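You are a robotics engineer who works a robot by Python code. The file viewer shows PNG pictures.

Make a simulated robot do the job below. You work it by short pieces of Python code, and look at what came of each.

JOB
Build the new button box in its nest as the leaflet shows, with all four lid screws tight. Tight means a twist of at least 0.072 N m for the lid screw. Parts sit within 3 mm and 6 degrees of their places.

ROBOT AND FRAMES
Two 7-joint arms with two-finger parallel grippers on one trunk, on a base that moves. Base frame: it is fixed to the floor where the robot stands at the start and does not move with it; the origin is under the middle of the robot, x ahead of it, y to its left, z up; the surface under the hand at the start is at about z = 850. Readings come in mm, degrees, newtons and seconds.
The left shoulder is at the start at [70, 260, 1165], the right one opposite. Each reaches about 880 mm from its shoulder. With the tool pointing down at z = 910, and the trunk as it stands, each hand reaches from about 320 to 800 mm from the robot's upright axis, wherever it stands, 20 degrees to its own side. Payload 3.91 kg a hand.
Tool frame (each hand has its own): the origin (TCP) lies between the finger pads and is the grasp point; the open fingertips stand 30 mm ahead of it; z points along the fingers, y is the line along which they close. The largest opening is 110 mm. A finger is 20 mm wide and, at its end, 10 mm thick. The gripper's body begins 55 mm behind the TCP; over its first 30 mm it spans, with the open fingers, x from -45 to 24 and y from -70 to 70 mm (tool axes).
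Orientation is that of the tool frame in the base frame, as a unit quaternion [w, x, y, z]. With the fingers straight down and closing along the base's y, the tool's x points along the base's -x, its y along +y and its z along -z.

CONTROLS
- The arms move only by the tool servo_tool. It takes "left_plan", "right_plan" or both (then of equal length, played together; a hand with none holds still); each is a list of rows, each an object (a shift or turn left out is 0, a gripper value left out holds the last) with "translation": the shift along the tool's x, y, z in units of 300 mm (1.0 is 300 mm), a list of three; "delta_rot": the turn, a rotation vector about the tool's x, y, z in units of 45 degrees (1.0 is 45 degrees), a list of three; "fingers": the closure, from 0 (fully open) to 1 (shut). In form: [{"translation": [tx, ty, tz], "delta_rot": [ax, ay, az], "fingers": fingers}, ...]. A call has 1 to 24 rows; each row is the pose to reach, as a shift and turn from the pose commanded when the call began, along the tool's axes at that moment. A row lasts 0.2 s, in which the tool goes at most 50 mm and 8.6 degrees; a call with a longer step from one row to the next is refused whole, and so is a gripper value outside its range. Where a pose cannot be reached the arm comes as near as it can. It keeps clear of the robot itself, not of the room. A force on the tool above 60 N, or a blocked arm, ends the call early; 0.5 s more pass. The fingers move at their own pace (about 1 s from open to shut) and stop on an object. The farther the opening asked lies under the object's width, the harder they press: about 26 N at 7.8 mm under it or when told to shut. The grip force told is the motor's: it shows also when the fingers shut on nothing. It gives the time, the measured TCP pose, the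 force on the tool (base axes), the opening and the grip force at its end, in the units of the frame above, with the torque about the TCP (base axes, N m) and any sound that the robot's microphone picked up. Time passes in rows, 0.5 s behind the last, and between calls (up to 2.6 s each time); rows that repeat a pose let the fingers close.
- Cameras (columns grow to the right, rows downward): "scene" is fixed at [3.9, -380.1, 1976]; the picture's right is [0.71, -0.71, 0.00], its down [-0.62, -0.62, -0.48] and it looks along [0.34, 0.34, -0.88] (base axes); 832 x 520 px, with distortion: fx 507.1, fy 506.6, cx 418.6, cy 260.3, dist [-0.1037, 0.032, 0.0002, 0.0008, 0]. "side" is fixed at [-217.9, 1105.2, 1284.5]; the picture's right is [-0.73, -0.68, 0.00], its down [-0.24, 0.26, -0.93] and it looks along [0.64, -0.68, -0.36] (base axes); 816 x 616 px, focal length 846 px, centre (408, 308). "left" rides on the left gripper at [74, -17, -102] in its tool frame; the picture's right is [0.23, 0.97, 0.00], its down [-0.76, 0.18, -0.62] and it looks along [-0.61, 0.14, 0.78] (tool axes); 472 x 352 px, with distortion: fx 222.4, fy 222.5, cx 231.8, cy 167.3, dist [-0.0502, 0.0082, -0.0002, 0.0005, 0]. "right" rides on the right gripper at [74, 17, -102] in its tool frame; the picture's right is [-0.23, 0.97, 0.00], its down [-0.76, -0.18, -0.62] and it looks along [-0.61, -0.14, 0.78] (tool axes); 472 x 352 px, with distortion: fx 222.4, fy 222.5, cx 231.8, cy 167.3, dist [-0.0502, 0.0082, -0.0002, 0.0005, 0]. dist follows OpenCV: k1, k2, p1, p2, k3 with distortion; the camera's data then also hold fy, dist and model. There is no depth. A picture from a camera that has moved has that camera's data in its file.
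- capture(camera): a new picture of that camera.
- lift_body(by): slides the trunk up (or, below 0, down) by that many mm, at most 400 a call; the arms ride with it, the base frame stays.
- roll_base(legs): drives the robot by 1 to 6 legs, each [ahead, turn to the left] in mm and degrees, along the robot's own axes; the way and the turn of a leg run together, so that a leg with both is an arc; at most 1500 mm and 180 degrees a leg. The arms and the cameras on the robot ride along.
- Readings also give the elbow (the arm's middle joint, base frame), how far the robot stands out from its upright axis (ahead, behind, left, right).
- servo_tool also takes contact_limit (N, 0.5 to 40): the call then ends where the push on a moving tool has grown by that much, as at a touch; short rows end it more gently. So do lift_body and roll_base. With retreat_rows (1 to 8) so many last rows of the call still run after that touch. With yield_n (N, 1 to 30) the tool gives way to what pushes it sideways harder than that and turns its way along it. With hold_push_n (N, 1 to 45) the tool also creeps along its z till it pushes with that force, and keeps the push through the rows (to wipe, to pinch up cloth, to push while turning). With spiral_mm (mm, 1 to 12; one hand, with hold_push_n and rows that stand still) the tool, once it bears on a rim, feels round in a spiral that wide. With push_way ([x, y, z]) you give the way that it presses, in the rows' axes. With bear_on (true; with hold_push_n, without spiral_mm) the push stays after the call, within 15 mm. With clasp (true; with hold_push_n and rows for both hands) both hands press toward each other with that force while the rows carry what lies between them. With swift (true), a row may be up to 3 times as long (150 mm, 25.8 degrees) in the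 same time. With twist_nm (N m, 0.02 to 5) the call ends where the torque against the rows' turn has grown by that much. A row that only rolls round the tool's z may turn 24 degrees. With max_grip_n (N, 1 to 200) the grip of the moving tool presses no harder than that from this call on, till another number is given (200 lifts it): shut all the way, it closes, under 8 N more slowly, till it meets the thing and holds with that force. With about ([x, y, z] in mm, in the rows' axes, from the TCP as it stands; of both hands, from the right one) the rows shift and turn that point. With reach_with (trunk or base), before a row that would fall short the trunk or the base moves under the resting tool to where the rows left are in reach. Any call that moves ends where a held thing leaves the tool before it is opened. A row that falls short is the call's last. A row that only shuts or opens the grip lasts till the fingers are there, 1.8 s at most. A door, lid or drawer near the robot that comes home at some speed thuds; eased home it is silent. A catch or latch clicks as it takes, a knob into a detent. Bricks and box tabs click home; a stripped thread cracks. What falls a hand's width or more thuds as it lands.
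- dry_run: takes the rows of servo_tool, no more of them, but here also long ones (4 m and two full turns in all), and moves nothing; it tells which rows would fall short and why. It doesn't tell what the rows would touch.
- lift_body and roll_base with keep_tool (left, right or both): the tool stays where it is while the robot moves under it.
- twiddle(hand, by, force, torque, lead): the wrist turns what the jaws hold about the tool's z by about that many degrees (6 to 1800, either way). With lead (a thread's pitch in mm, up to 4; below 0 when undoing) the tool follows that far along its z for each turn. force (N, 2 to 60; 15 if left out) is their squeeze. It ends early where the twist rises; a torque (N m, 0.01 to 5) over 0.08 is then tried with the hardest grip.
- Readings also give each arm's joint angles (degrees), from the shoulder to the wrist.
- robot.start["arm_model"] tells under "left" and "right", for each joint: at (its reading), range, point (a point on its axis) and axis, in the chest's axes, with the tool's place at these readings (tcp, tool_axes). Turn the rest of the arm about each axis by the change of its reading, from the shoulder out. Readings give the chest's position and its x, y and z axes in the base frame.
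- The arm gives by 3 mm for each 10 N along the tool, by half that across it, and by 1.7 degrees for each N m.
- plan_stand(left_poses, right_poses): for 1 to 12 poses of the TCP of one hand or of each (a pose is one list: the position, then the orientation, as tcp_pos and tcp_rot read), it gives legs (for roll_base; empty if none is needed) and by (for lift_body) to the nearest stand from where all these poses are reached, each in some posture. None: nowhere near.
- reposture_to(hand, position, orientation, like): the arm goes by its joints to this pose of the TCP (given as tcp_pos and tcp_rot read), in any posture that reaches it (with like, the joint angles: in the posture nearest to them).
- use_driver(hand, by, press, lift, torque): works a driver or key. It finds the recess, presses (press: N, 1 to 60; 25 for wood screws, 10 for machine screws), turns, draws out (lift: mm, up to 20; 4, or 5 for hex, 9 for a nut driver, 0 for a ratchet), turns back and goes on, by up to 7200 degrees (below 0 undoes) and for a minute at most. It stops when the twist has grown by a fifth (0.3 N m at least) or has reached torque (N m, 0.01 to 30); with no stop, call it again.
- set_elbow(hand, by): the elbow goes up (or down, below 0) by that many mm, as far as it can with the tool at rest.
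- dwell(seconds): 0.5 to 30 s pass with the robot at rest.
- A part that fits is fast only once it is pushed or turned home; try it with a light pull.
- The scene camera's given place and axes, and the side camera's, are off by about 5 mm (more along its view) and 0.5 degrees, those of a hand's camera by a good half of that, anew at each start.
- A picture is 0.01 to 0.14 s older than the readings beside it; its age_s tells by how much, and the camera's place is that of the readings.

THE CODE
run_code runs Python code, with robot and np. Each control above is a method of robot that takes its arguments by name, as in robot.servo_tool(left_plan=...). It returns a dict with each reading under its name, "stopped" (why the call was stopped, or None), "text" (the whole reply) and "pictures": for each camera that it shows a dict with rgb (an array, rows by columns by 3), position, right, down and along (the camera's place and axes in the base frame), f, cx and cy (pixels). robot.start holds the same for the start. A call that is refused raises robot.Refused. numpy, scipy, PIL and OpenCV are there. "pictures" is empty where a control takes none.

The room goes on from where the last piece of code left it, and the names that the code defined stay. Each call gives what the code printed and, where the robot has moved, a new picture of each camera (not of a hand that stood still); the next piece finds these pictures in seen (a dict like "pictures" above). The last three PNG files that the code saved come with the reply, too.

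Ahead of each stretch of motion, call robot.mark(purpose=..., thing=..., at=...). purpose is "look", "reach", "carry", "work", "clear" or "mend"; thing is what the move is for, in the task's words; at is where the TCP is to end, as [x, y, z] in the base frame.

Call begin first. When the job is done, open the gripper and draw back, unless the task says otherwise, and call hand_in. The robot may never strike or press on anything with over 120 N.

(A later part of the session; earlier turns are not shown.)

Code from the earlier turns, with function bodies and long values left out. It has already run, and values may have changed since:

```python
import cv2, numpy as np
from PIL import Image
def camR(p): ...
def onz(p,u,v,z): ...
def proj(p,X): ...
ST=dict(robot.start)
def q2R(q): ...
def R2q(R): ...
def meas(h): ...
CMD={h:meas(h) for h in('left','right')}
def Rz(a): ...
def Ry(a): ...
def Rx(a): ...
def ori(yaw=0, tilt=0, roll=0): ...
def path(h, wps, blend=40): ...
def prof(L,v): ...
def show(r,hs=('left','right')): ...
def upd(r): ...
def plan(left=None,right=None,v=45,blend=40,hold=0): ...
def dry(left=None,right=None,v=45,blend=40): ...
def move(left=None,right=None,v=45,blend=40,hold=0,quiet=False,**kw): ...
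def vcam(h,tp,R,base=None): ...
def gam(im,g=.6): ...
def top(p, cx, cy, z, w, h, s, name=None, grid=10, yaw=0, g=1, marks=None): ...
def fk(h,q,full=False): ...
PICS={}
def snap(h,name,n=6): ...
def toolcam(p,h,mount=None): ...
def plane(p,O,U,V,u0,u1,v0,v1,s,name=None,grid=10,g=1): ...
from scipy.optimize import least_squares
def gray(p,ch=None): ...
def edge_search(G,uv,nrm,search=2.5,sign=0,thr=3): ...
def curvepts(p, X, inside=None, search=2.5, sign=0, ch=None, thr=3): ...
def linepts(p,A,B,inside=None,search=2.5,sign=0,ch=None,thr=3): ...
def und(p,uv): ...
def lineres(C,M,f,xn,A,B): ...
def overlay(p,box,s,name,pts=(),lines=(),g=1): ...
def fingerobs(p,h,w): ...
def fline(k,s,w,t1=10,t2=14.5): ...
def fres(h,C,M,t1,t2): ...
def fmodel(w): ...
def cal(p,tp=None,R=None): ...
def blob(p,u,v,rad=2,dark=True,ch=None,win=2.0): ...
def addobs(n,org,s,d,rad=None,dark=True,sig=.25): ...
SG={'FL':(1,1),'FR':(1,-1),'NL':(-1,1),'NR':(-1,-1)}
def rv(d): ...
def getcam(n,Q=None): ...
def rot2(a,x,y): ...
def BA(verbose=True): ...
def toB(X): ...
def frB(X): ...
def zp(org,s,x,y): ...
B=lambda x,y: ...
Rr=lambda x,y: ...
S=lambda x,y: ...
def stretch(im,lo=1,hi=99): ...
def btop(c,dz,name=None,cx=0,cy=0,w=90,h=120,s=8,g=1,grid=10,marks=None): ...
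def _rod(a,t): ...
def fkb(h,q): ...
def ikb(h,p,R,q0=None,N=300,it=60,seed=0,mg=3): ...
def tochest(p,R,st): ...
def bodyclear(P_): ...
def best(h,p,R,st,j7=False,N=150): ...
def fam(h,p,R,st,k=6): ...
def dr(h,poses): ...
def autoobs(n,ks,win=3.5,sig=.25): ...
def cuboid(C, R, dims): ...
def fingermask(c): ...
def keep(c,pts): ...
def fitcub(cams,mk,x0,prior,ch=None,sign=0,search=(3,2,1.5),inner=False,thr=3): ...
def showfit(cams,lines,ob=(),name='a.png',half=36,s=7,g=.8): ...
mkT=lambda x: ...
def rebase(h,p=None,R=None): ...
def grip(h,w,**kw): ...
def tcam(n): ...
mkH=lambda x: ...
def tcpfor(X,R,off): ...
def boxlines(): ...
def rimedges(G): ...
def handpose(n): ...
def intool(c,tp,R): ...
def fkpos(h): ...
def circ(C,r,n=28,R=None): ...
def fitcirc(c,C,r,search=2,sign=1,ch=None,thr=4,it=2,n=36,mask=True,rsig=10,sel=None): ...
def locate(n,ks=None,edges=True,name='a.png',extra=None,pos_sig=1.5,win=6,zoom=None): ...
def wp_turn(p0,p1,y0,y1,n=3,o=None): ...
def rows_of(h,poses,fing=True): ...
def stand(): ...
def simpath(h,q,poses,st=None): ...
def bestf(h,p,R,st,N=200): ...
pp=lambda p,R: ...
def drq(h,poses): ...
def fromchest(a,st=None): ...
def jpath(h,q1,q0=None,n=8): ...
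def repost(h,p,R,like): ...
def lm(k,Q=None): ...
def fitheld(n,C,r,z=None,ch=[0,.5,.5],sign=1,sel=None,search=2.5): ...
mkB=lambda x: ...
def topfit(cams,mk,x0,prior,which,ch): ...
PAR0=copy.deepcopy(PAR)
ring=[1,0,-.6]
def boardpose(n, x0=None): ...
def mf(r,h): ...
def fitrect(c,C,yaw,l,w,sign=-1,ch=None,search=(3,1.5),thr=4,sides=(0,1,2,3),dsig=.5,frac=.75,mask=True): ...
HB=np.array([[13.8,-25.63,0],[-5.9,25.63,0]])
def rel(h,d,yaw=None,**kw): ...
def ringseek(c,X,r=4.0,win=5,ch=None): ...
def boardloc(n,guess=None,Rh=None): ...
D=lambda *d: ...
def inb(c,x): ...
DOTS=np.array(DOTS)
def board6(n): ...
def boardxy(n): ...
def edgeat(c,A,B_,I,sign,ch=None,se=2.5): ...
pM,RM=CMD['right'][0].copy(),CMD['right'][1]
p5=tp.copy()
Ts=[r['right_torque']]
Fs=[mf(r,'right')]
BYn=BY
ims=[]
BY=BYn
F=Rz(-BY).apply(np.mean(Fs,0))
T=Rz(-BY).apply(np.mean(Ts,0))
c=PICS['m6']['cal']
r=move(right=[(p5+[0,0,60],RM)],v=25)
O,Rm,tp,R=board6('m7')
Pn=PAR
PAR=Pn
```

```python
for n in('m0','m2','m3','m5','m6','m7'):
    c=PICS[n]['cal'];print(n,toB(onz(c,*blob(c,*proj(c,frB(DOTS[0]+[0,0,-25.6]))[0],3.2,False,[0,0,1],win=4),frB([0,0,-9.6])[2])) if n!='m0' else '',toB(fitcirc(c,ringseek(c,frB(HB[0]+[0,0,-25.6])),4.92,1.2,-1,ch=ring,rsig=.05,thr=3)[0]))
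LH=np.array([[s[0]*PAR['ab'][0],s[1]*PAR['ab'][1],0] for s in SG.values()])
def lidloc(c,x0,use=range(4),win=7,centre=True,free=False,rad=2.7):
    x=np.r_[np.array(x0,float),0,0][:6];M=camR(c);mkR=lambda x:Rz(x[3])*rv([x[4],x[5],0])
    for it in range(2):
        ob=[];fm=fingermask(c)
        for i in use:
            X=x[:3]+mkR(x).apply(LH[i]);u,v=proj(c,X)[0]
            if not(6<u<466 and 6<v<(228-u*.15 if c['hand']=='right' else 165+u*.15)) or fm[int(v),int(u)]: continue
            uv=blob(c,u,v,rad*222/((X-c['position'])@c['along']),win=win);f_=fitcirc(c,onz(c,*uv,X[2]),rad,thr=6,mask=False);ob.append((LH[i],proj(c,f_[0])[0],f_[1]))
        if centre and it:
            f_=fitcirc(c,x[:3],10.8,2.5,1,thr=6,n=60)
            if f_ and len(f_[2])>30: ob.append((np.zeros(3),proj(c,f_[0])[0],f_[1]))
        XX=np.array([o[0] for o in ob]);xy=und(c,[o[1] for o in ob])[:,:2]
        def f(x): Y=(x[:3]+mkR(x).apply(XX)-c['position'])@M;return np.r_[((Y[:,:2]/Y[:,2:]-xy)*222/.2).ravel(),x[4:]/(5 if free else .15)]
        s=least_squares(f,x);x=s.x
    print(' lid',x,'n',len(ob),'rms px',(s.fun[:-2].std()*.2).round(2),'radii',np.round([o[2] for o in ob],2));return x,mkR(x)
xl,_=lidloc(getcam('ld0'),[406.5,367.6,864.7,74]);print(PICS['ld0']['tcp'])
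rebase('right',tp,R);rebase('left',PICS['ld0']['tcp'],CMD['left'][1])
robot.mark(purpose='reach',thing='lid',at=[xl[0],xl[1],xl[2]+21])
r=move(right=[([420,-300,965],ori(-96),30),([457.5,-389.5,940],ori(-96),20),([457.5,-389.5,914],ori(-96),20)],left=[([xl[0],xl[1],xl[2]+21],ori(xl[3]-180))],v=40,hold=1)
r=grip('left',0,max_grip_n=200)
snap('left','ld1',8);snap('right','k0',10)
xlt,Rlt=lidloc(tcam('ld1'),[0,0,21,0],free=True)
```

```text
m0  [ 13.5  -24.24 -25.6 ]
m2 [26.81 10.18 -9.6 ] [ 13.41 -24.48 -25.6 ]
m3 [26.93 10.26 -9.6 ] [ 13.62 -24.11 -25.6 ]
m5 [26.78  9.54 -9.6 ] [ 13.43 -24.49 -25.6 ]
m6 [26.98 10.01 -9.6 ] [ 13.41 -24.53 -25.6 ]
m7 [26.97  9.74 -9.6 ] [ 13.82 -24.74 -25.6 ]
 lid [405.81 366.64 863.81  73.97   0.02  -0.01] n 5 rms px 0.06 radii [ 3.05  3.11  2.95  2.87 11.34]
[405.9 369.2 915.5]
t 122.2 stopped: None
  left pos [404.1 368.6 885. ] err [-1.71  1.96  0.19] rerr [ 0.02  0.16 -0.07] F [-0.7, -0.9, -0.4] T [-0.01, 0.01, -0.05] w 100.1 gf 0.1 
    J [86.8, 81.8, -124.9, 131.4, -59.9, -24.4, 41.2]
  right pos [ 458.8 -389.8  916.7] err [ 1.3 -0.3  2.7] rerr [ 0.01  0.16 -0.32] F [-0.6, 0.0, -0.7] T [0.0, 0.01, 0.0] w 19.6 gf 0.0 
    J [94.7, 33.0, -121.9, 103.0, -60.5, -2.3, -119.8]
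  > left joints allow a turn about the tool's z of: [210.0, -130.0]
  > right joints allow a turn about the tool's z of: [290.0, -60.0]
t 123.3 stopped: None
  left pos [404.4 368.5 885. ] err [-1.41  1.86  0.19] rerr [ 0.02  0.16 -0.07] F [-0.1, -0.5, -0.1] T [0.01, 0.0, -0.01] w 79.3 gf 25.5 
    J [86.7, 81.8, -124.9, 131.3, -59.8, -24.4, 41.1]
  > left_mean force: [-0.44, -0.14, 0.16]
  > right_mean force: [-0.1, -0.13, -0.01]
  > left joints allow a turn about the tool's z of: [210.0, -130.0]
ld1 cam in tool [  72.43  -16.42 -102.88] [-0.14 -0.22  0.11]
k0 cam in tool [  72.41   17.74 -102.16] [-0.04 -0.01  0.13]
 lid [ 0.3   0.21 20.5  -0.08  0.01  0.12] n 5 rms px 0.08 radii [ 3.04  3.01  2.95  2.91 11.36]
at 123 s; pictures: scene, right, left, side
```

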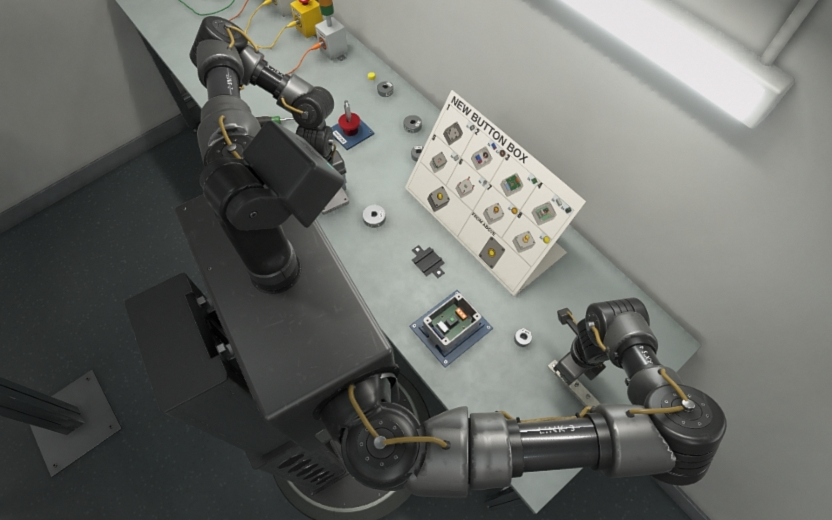

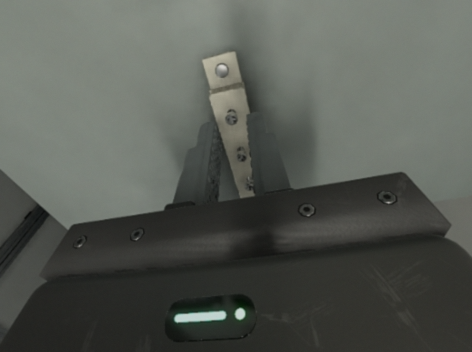

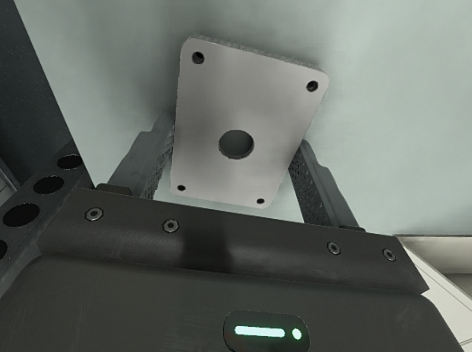

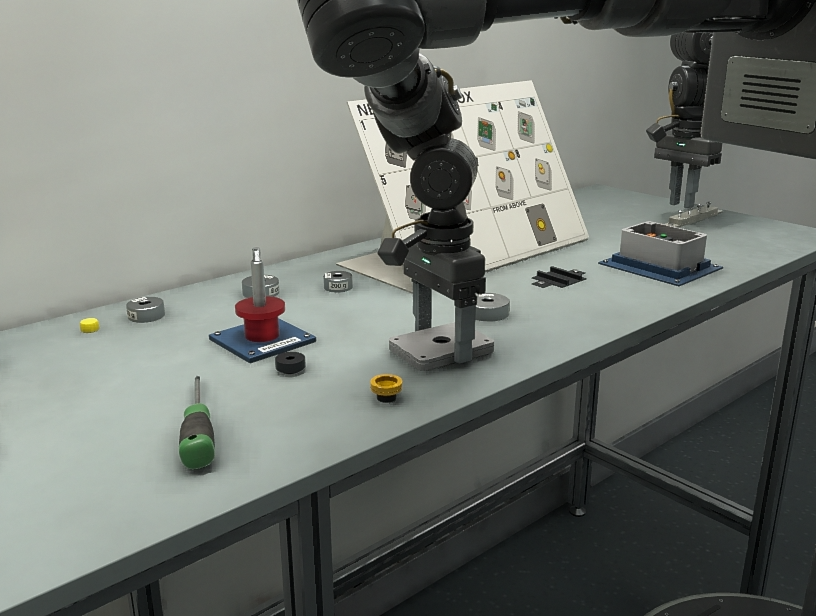

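```python
import inspect
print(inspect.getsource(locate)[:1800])
s1=robot.capture(camera='scene')['pictures']['scene'];s2=robot.capture(camera='side')['pictures']['side']
Image.fromarray(s1['rgb']).resize((1664,1040),Image.BICUBIC).save('a.png');Image.fromarray(s2['rgb']).resize((1224,924),Image.BICUBIC).save('b.png')
l=robot.capture(camera='left')['pictures']['left']
Image.fromarray(np.hstack([l['rgb'],PICS['k0']['rgb']]).astype(np.uint8)).resize((1888,704),Image.BICUBIC).save('c.png')
```

```text
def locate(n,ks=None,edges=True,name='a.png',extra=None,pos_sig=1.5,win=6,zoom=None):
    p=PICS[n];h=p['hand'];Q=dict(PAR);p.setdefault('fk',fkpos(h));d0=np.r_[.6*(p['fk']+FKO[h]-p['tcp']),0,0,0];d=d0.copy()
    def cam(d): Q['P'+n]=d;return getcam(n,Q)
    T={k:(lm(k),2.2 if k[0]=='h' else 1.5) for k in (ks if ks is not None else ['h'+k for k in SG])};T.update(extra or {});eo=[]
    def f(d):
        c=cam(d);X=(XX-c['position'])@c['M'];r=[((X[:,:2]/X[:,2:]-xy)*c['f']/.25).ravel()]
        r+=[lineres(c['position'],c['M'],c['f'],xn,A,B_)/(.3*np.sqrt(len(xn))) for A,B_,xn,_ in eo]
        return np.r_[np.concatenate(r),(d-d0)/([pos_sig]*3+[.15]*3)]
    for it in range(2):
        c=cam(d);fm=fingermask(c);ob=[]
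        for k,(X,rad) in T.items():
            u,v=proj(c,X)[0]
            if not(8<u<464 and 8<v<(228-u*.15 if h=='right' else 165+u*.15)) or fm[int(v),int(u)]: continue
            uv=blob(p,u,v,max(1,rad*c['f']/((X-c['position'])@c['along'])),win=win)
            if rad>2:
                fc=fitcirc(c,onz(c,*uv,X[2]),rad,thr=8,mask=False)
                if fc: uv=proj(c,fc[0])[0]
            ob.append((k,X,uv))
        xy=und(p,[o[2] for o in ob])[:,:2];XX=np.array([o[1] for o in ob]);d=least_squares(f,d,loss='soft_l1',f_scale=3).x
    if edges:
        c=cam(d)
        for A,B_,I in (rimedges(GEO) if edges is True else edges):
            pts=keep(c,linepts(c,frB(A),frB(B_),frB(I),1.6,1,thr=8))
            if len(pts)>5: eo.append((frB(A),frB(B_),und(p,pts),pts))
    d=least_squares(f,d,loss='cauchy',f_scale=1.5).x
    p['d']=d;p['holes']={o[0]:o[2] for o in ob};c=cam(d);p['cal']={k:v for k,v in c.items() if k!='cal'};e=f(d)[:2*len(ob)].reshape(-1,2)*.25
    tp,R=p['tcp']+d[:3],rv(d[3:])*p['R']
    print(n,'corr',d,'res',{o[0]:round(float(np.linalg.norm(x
at 123 s; pictures: a.png, b.png, c.png
```

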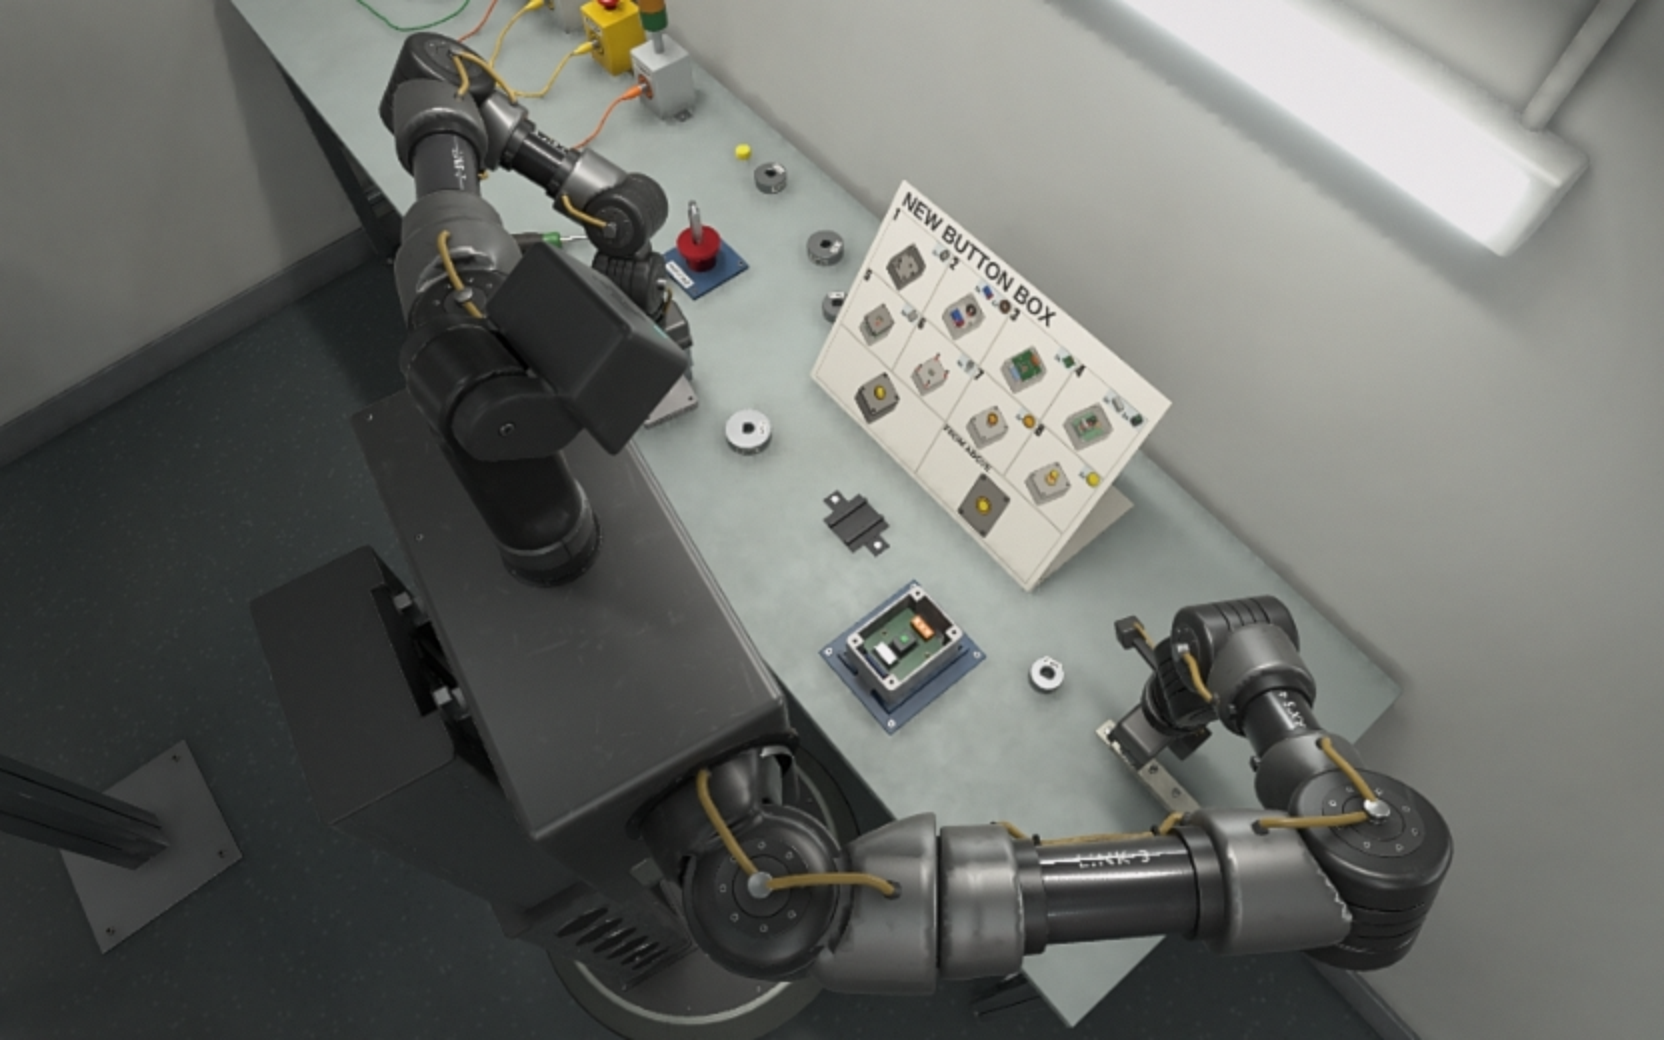

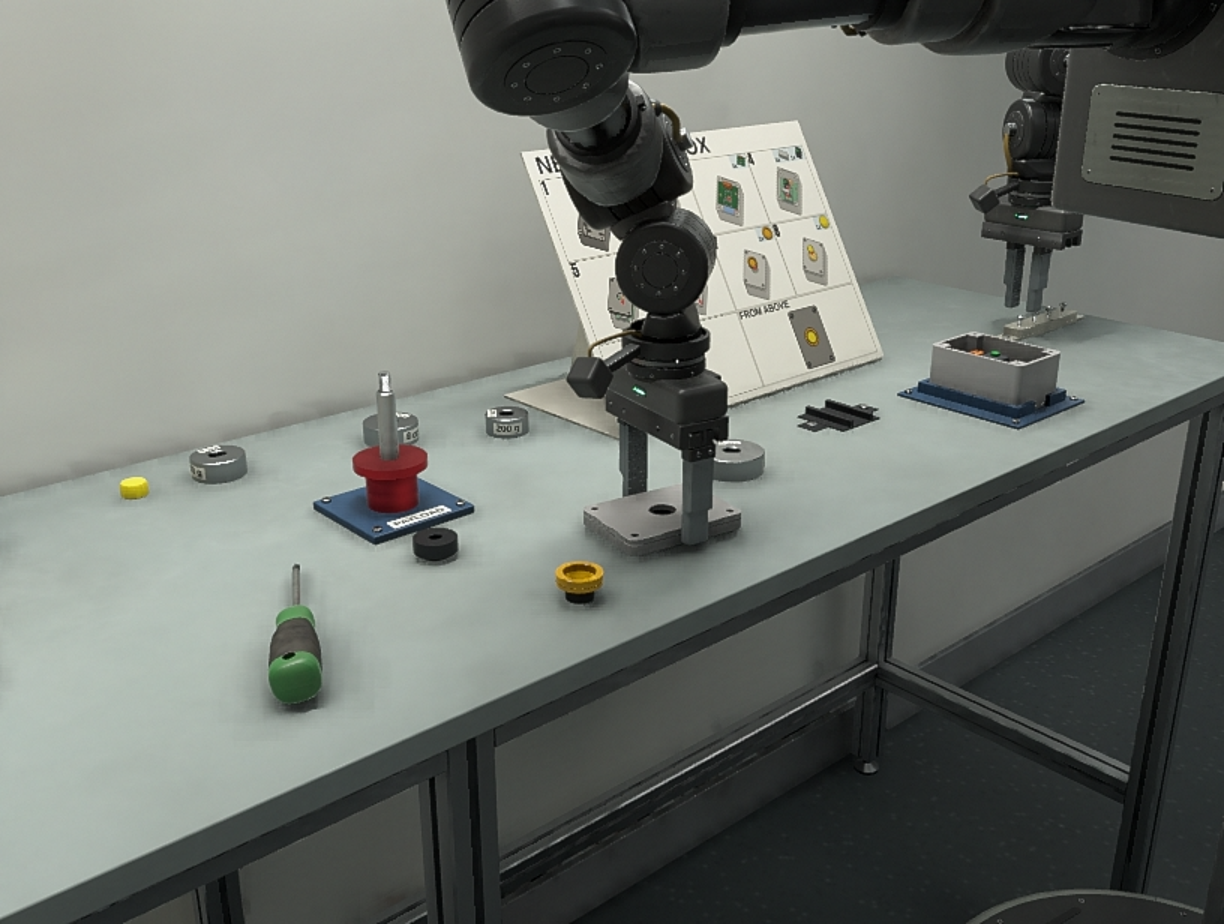

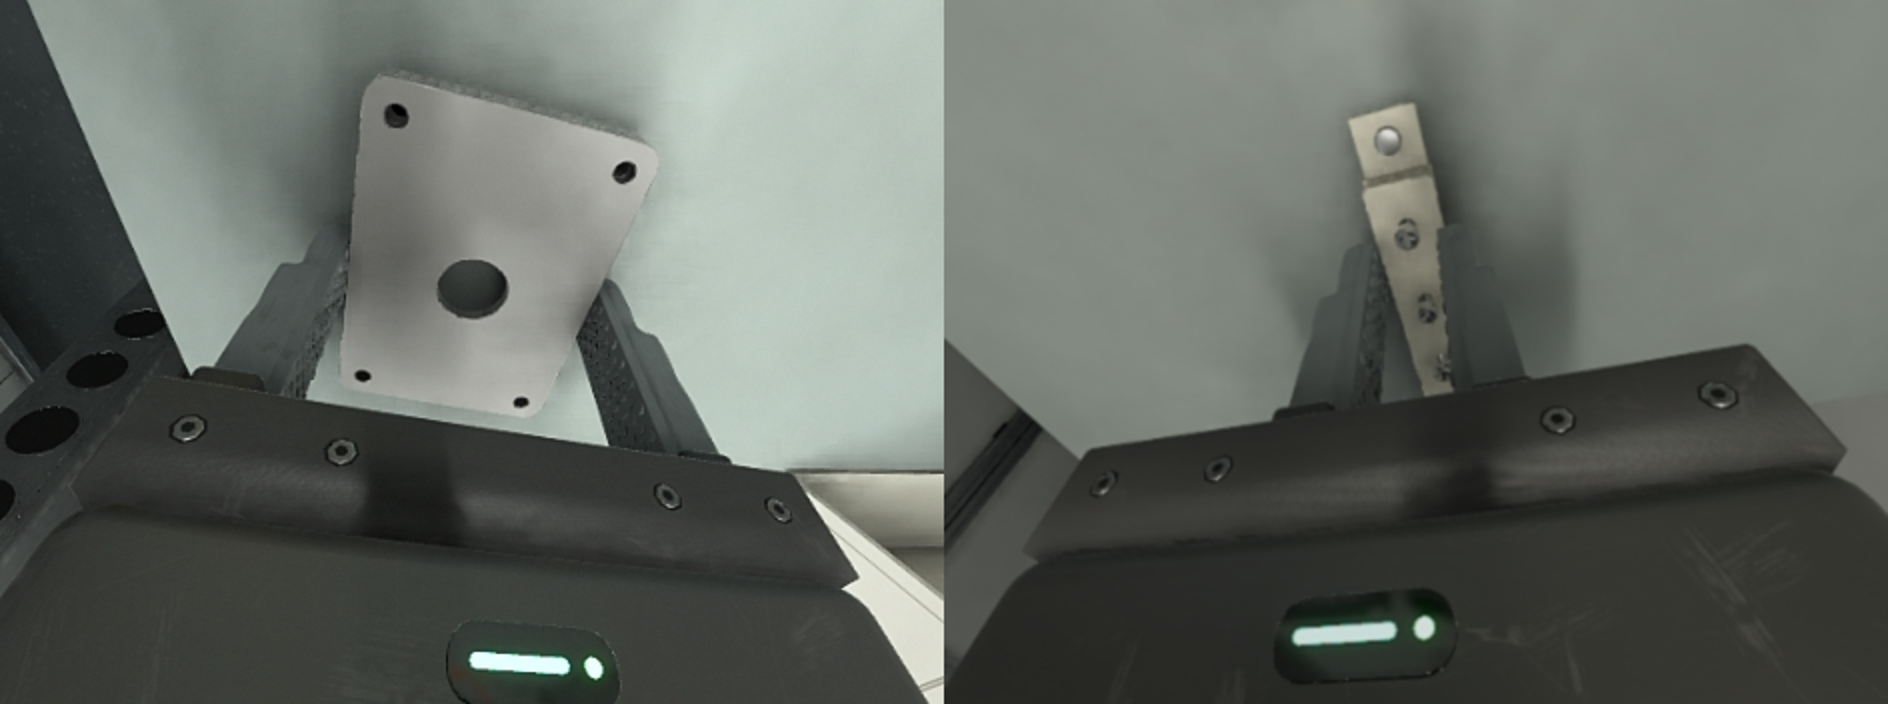

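```python
RL=ori(BY-180)
pL=frB([-9,0,15+20.5+24])
W=[([409,364,905],ori(-106)),([435,320,935],ori(-118)),([465,110,962],ori(-155)),(pL,RL)]
print(pL)
dry(left=W)
PP,_=plan(left=W)
try:
    print(simpath('left',ST['left_joint angles'],[(p,R) for p,R,o in PP['left']]))
except Exception as e: print(e)
```

```text
[ 353.99 -127.4   965.2 ]
15 rows: every row is in reach
   [409. 364. 901.] [  89.   82. -123.  133.  -64.  -23.   44.] clear [136.]
   [420. 345. 918.] [  92.   79. -122.  135.  -68.  -20.   45.] clear [135.]
   [434. 315. 933.] [  94.   73. -120.  137.  -70.  -18.   47.] clear [131.]
   [441. 276. 941.] [  94.   64. -119.  138.  -71.  -17.   49.] clear [124.]
   [447. 235. 946.] [  94.   56. -118.  139.  -71.  -17.   51.] clear [114.]
   [453. 193. 951.] [  95.   47. -117.  138.  -72.  -15.   51.] clear [104.]
   [459. 152. 957.] [  95.   40. -115.  136.  -72.  -13.   50.] clear [94.]
   [459. 111. 961.] [  95.   33. -113.  134.  -72.  -11.   48.] clear [84.]
   [447.  72. 963.] [  95.   25. -112.  133.  -72.  -10.   49.] clear [73.]
   [429.  34. 963.] [  94.   18. -111.  131.  -73.  -10.   51.] clear [61.]
   [411.  -5. 964.] [  94.   10. -109.  129.  -73.   -9.   51.] clear [49.]
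   [393. -43. 964.] [  94.    4. -108.  126.  -73.   -7.   50.] clear [38.]
   [376. -81. 965.] [  94.   -3. -107.  121.  -73.   -6.   47.] clear [27.]
   [ 361. -112.  965.] [  94.   -8. -106.  117.  -73.   -4.   44.] clear [18.]
   [ 354. -127.  965.] [  94.  -11. -106.  114.  -73.   -4.   43.] clear [14.]
[  93.57  -10.53 -105.98  114.31  -73.35   -3.55   42.5 ]
at 123 s; pictures: scene, side
```

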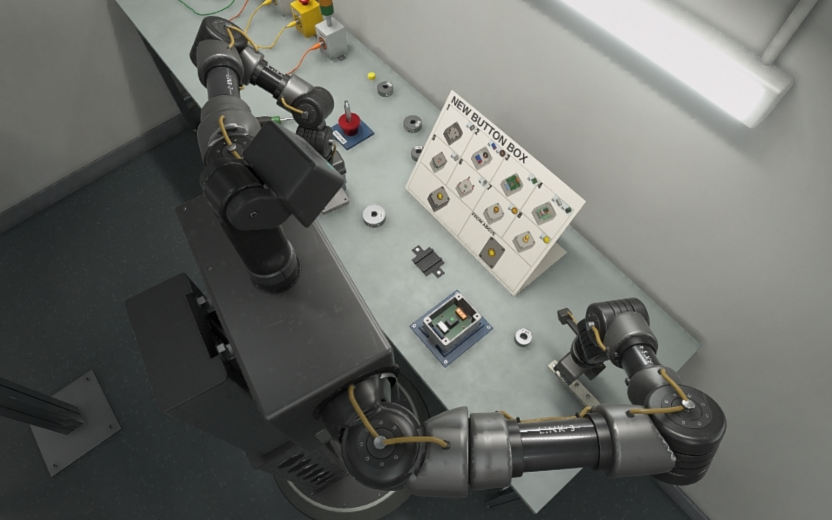

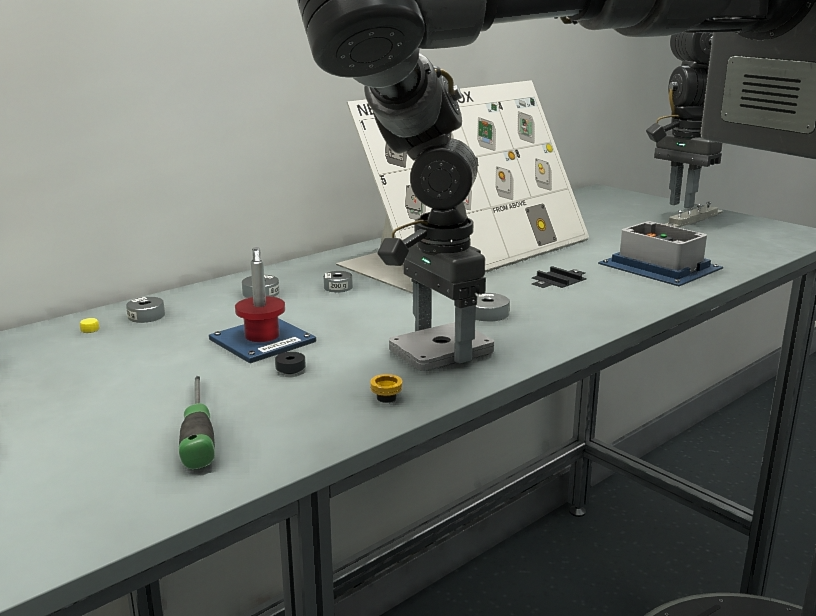

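```python
robot.mark(purpose='carry',thing='lid',at=frB([0,0,32]).tolist())
r=move(left=W,v=42)
snap('left','d0');snap('scene','sd0');snap('side','ed0')
Image.fromarray(PICS['d0']['rgb'].astype(np.uint8)).resize((1416,1056),Image.BICUBIC).save('a.png')
overlay(getcam('ed0'),(590,150,740,300),7,'b.png')
```

```text
t 127.0 stopped: None
  left pos [ 351.1 -128.8  966.1] err [-2.89 -1.4   0.9 ] rerr [-0.34  0.13  0.  ] F [0.1, 0.1, -0.2] T [0.0, 0.02, 0.0] w 79.3 gf 25.9 
    J [97.0, -11.6, -109.3, 115.3, -68.0, -2.6, 44.0]
  > left joints allow a turn about the tool's z of: [220.0, -130.0]
d0 cam in tool [  73.29  -17.66 -101.33] [-0.11 -0.03 -0.27]
at 127 s; pictures: scene, left, side, a.png, b.png
```

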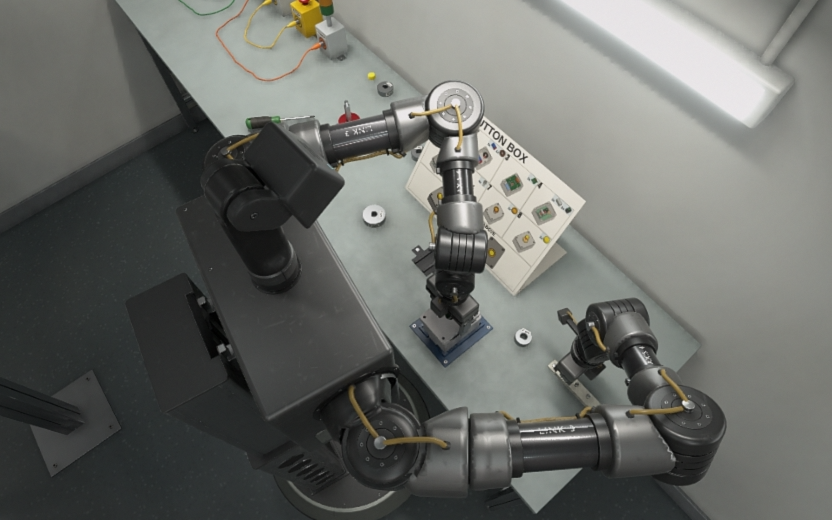

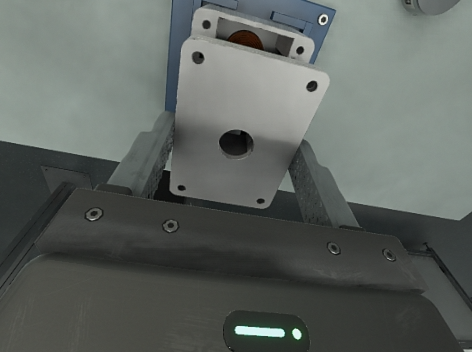

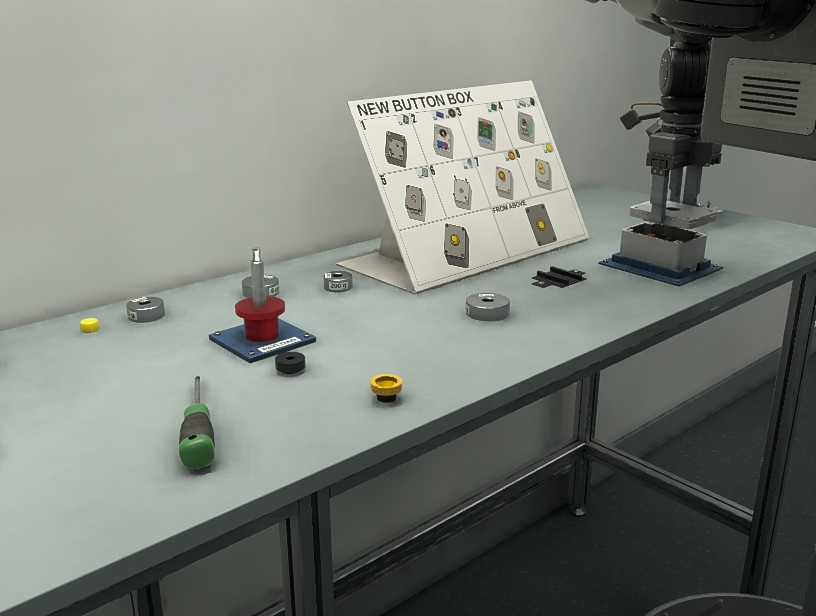

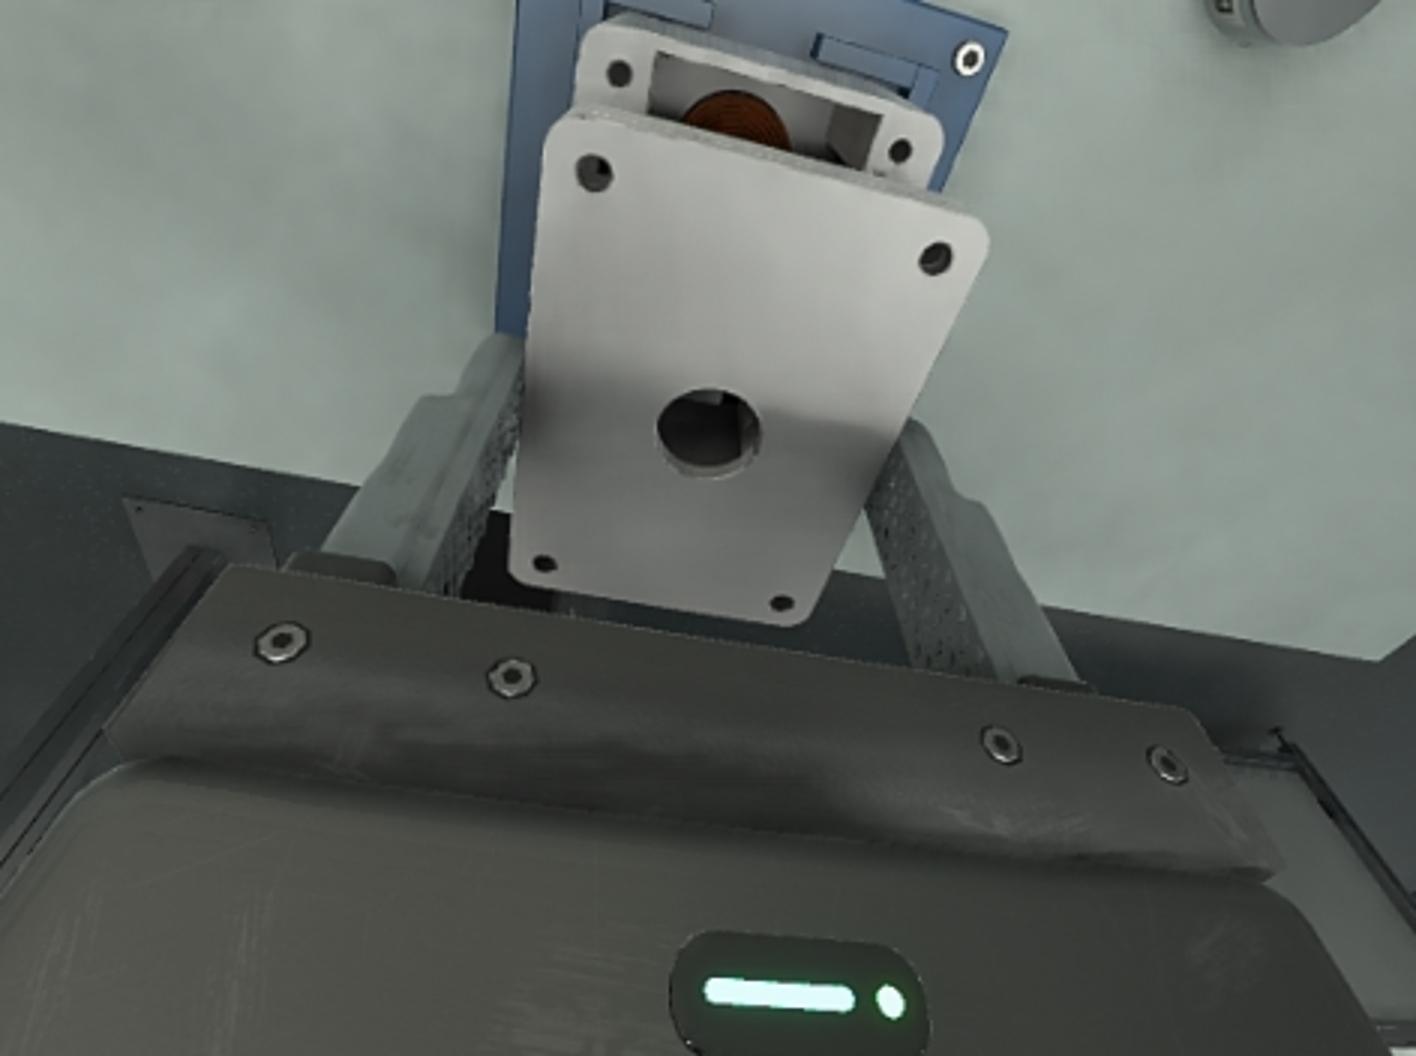

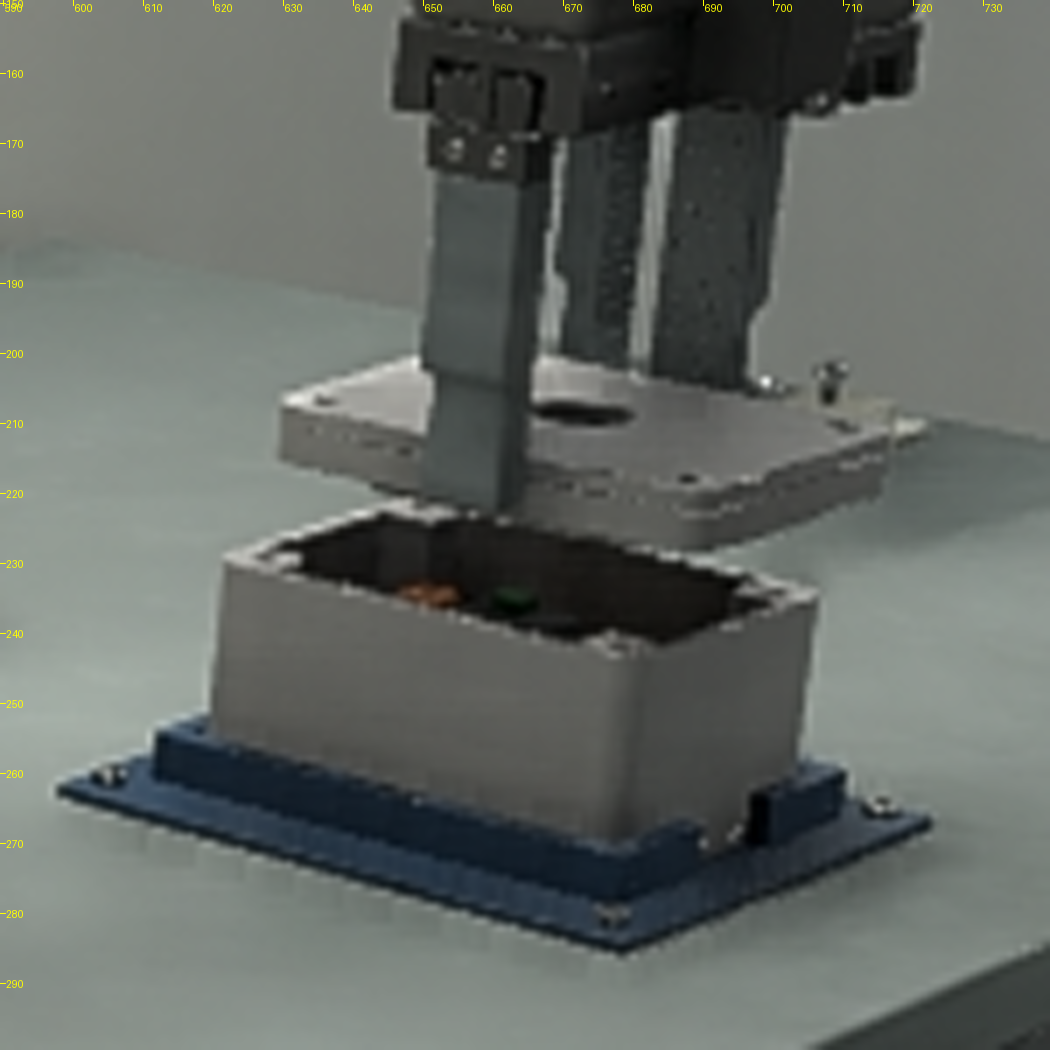

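```python
tp,R=locate('d0',ks=['hFL','hFR'],edges=False,name='a.png',zoom=(160,0,340,100))
c=PICS['d0']['cal']
xl,Rl=lidloc(c,np.r_[tp+R.apply([.3,.2,20.5]),BY],rad=3.0)
print('lid in box',toB(xl[:3]),xl[3]-PAR['box'][3],'in tool',R.inv().apply(xl[:3]-tp))
xl2,Rl2=lidloc(c,np.r_[tp+R.apply([.3,.2,20.5]),BY],rad=3.0,free=True)
print(toB(xl2[:3]))
tp2,R2=locate('d0',ks=['hFL','hFR','nFR'],edges=False,name=None)
e=getcam('ed0')
def rr(C,yaw,a,b): return [np.array(C)+Rz(yaw).apply([sx*a,sy*b,0]) for sx,sy in((1,1),(1,-1),(-1,-1),(-1,1),(1,1))]
overlay(e,(590,180,740,300),8,'b.png',pts=list(proj(e,[xl[:3]+Rl.apply(h) for h in LH]))+list(proj(e,[frB(h) for h in LH])),lines=[rr(xl[:3]-[0,0,14],xl[3],55,40)])
```

```text
d0 corr [ 0.77  0.7  -0.28 -0.   -0.    0.1 ] res {'hFL': 0.14, 'hFR': 0.15} edges 0 
   true-cmd [-2.12 -0.7   0.61] [-0.34  0.13  0.1 ] true-fk [ 0.79 -2.27  1.31] tcp in box [-11.04  -0.9   60.11]
 lid [ 352.13 -128.43  945.17   -5.43   -0.13    0.05] n 5 rms px 0.13 radii [ 3.02  2.98  2.89  3.03 11.15]
lid in box [-10.75  -1.21  39.46] 0.1837921702656331 in tool [ 0.32  0.18 20.65]
 lid [ 352.08 -128.42  945.06   -5.38   -0.6     0.17] n 5 rms px 0.08 radii [ 3.03  2.98  2.89  3.03 11.16]
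[-10.8   -1.2   39.36]
d0 corr [ 0.72  0.53 -0.58  0.11 -0.05  0.19] res {'hFL': 0.09, 'hFR': 0.19, 'nFR': 0.34} edges 0 
   true-cmd [-2.17 -0.87  0.32] [-0.23  0.09  0.19] true-fk [ 0.74 -2.44  1.02] tcp in box [-11.08  -1.08  59.82]
at 127 s; pictures: a.png, b.png
```

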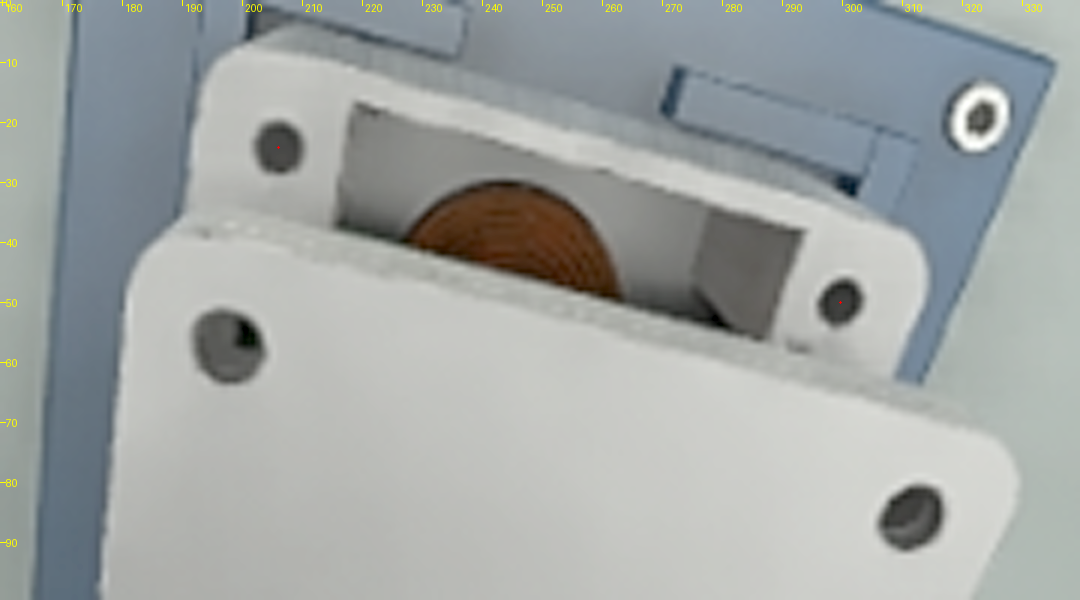

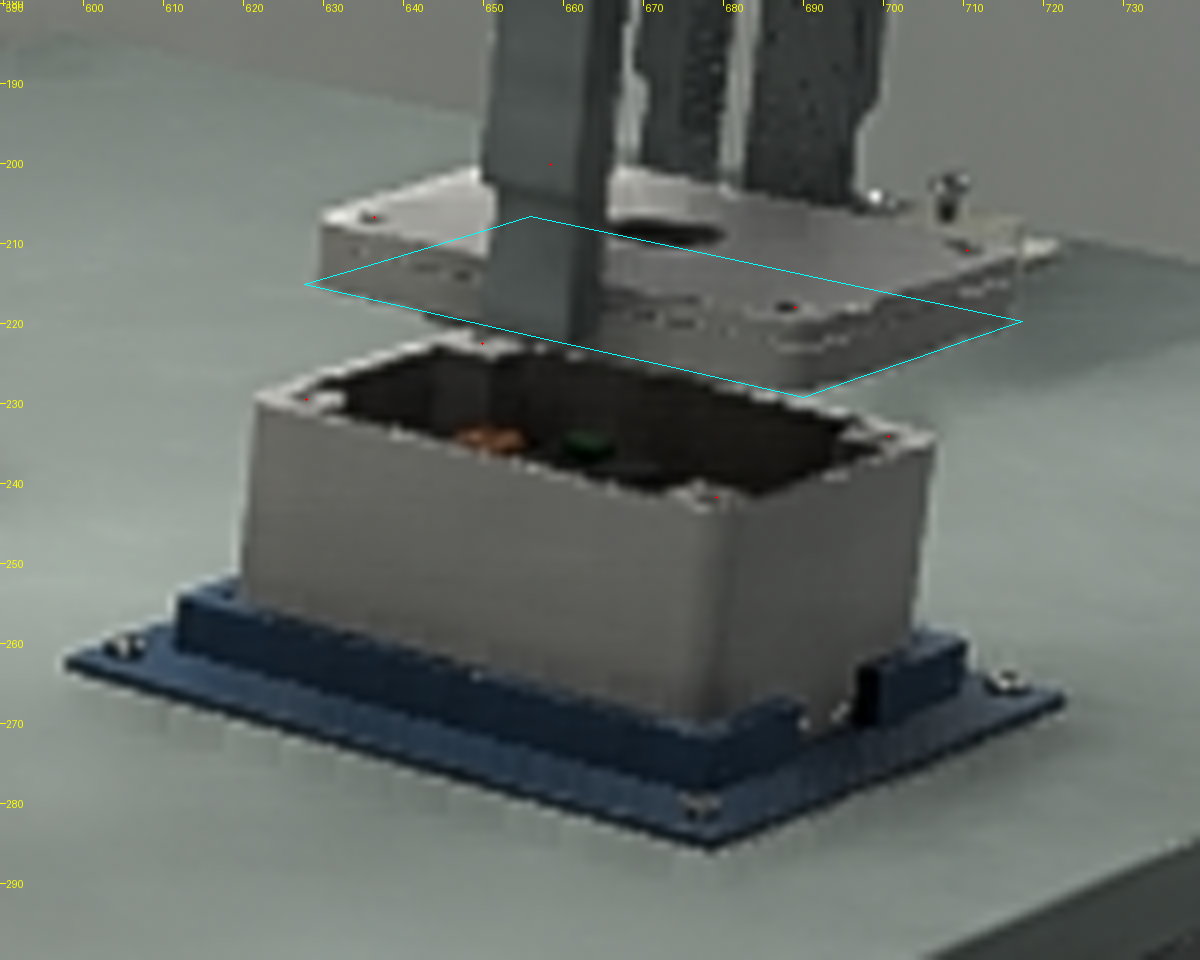

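```python
r=rel('left',[10.4,1.0,-19.5],yaw=-.1,v=20)
snap('left','d1');snap('scene','sd1');snap('side','ed1')
overlay(getcam('d1'),(140,0,380,130),5,'a.png')
overlay(getcam('ed1'),(590,180,740,300),8,'b.png')
overlay(getcam('sd1'),(400,290,500,380),10,'c.png')
print(fkpos('left')-PICS['d0']['fk'])
```

```text
t 127.9 stopped: None
  left pos [ 361.9 -125.4  945.3] err [-2.54  2.03 -0.4 ] rerr [-0.34  0.02  0.22] F [0.0, -0.5, -0.5] T [-0.01, 0.0, 0.02] w 79.3 gf 26.1 
    J [94.7, -10.8, -111.6, 112.7, -67.1, -4.3, 40.5]
  > left joints allow a turn about the tool's z of: [210.0, -130.0]
d1 cam in tool [  73.74  -15.32 -103.27] [ 0.   -0.19  0.09]
[ 11.13   0.57 -19.78]
at 128 s; pictures: scene, left, side, a.png, b.png, c.png
```

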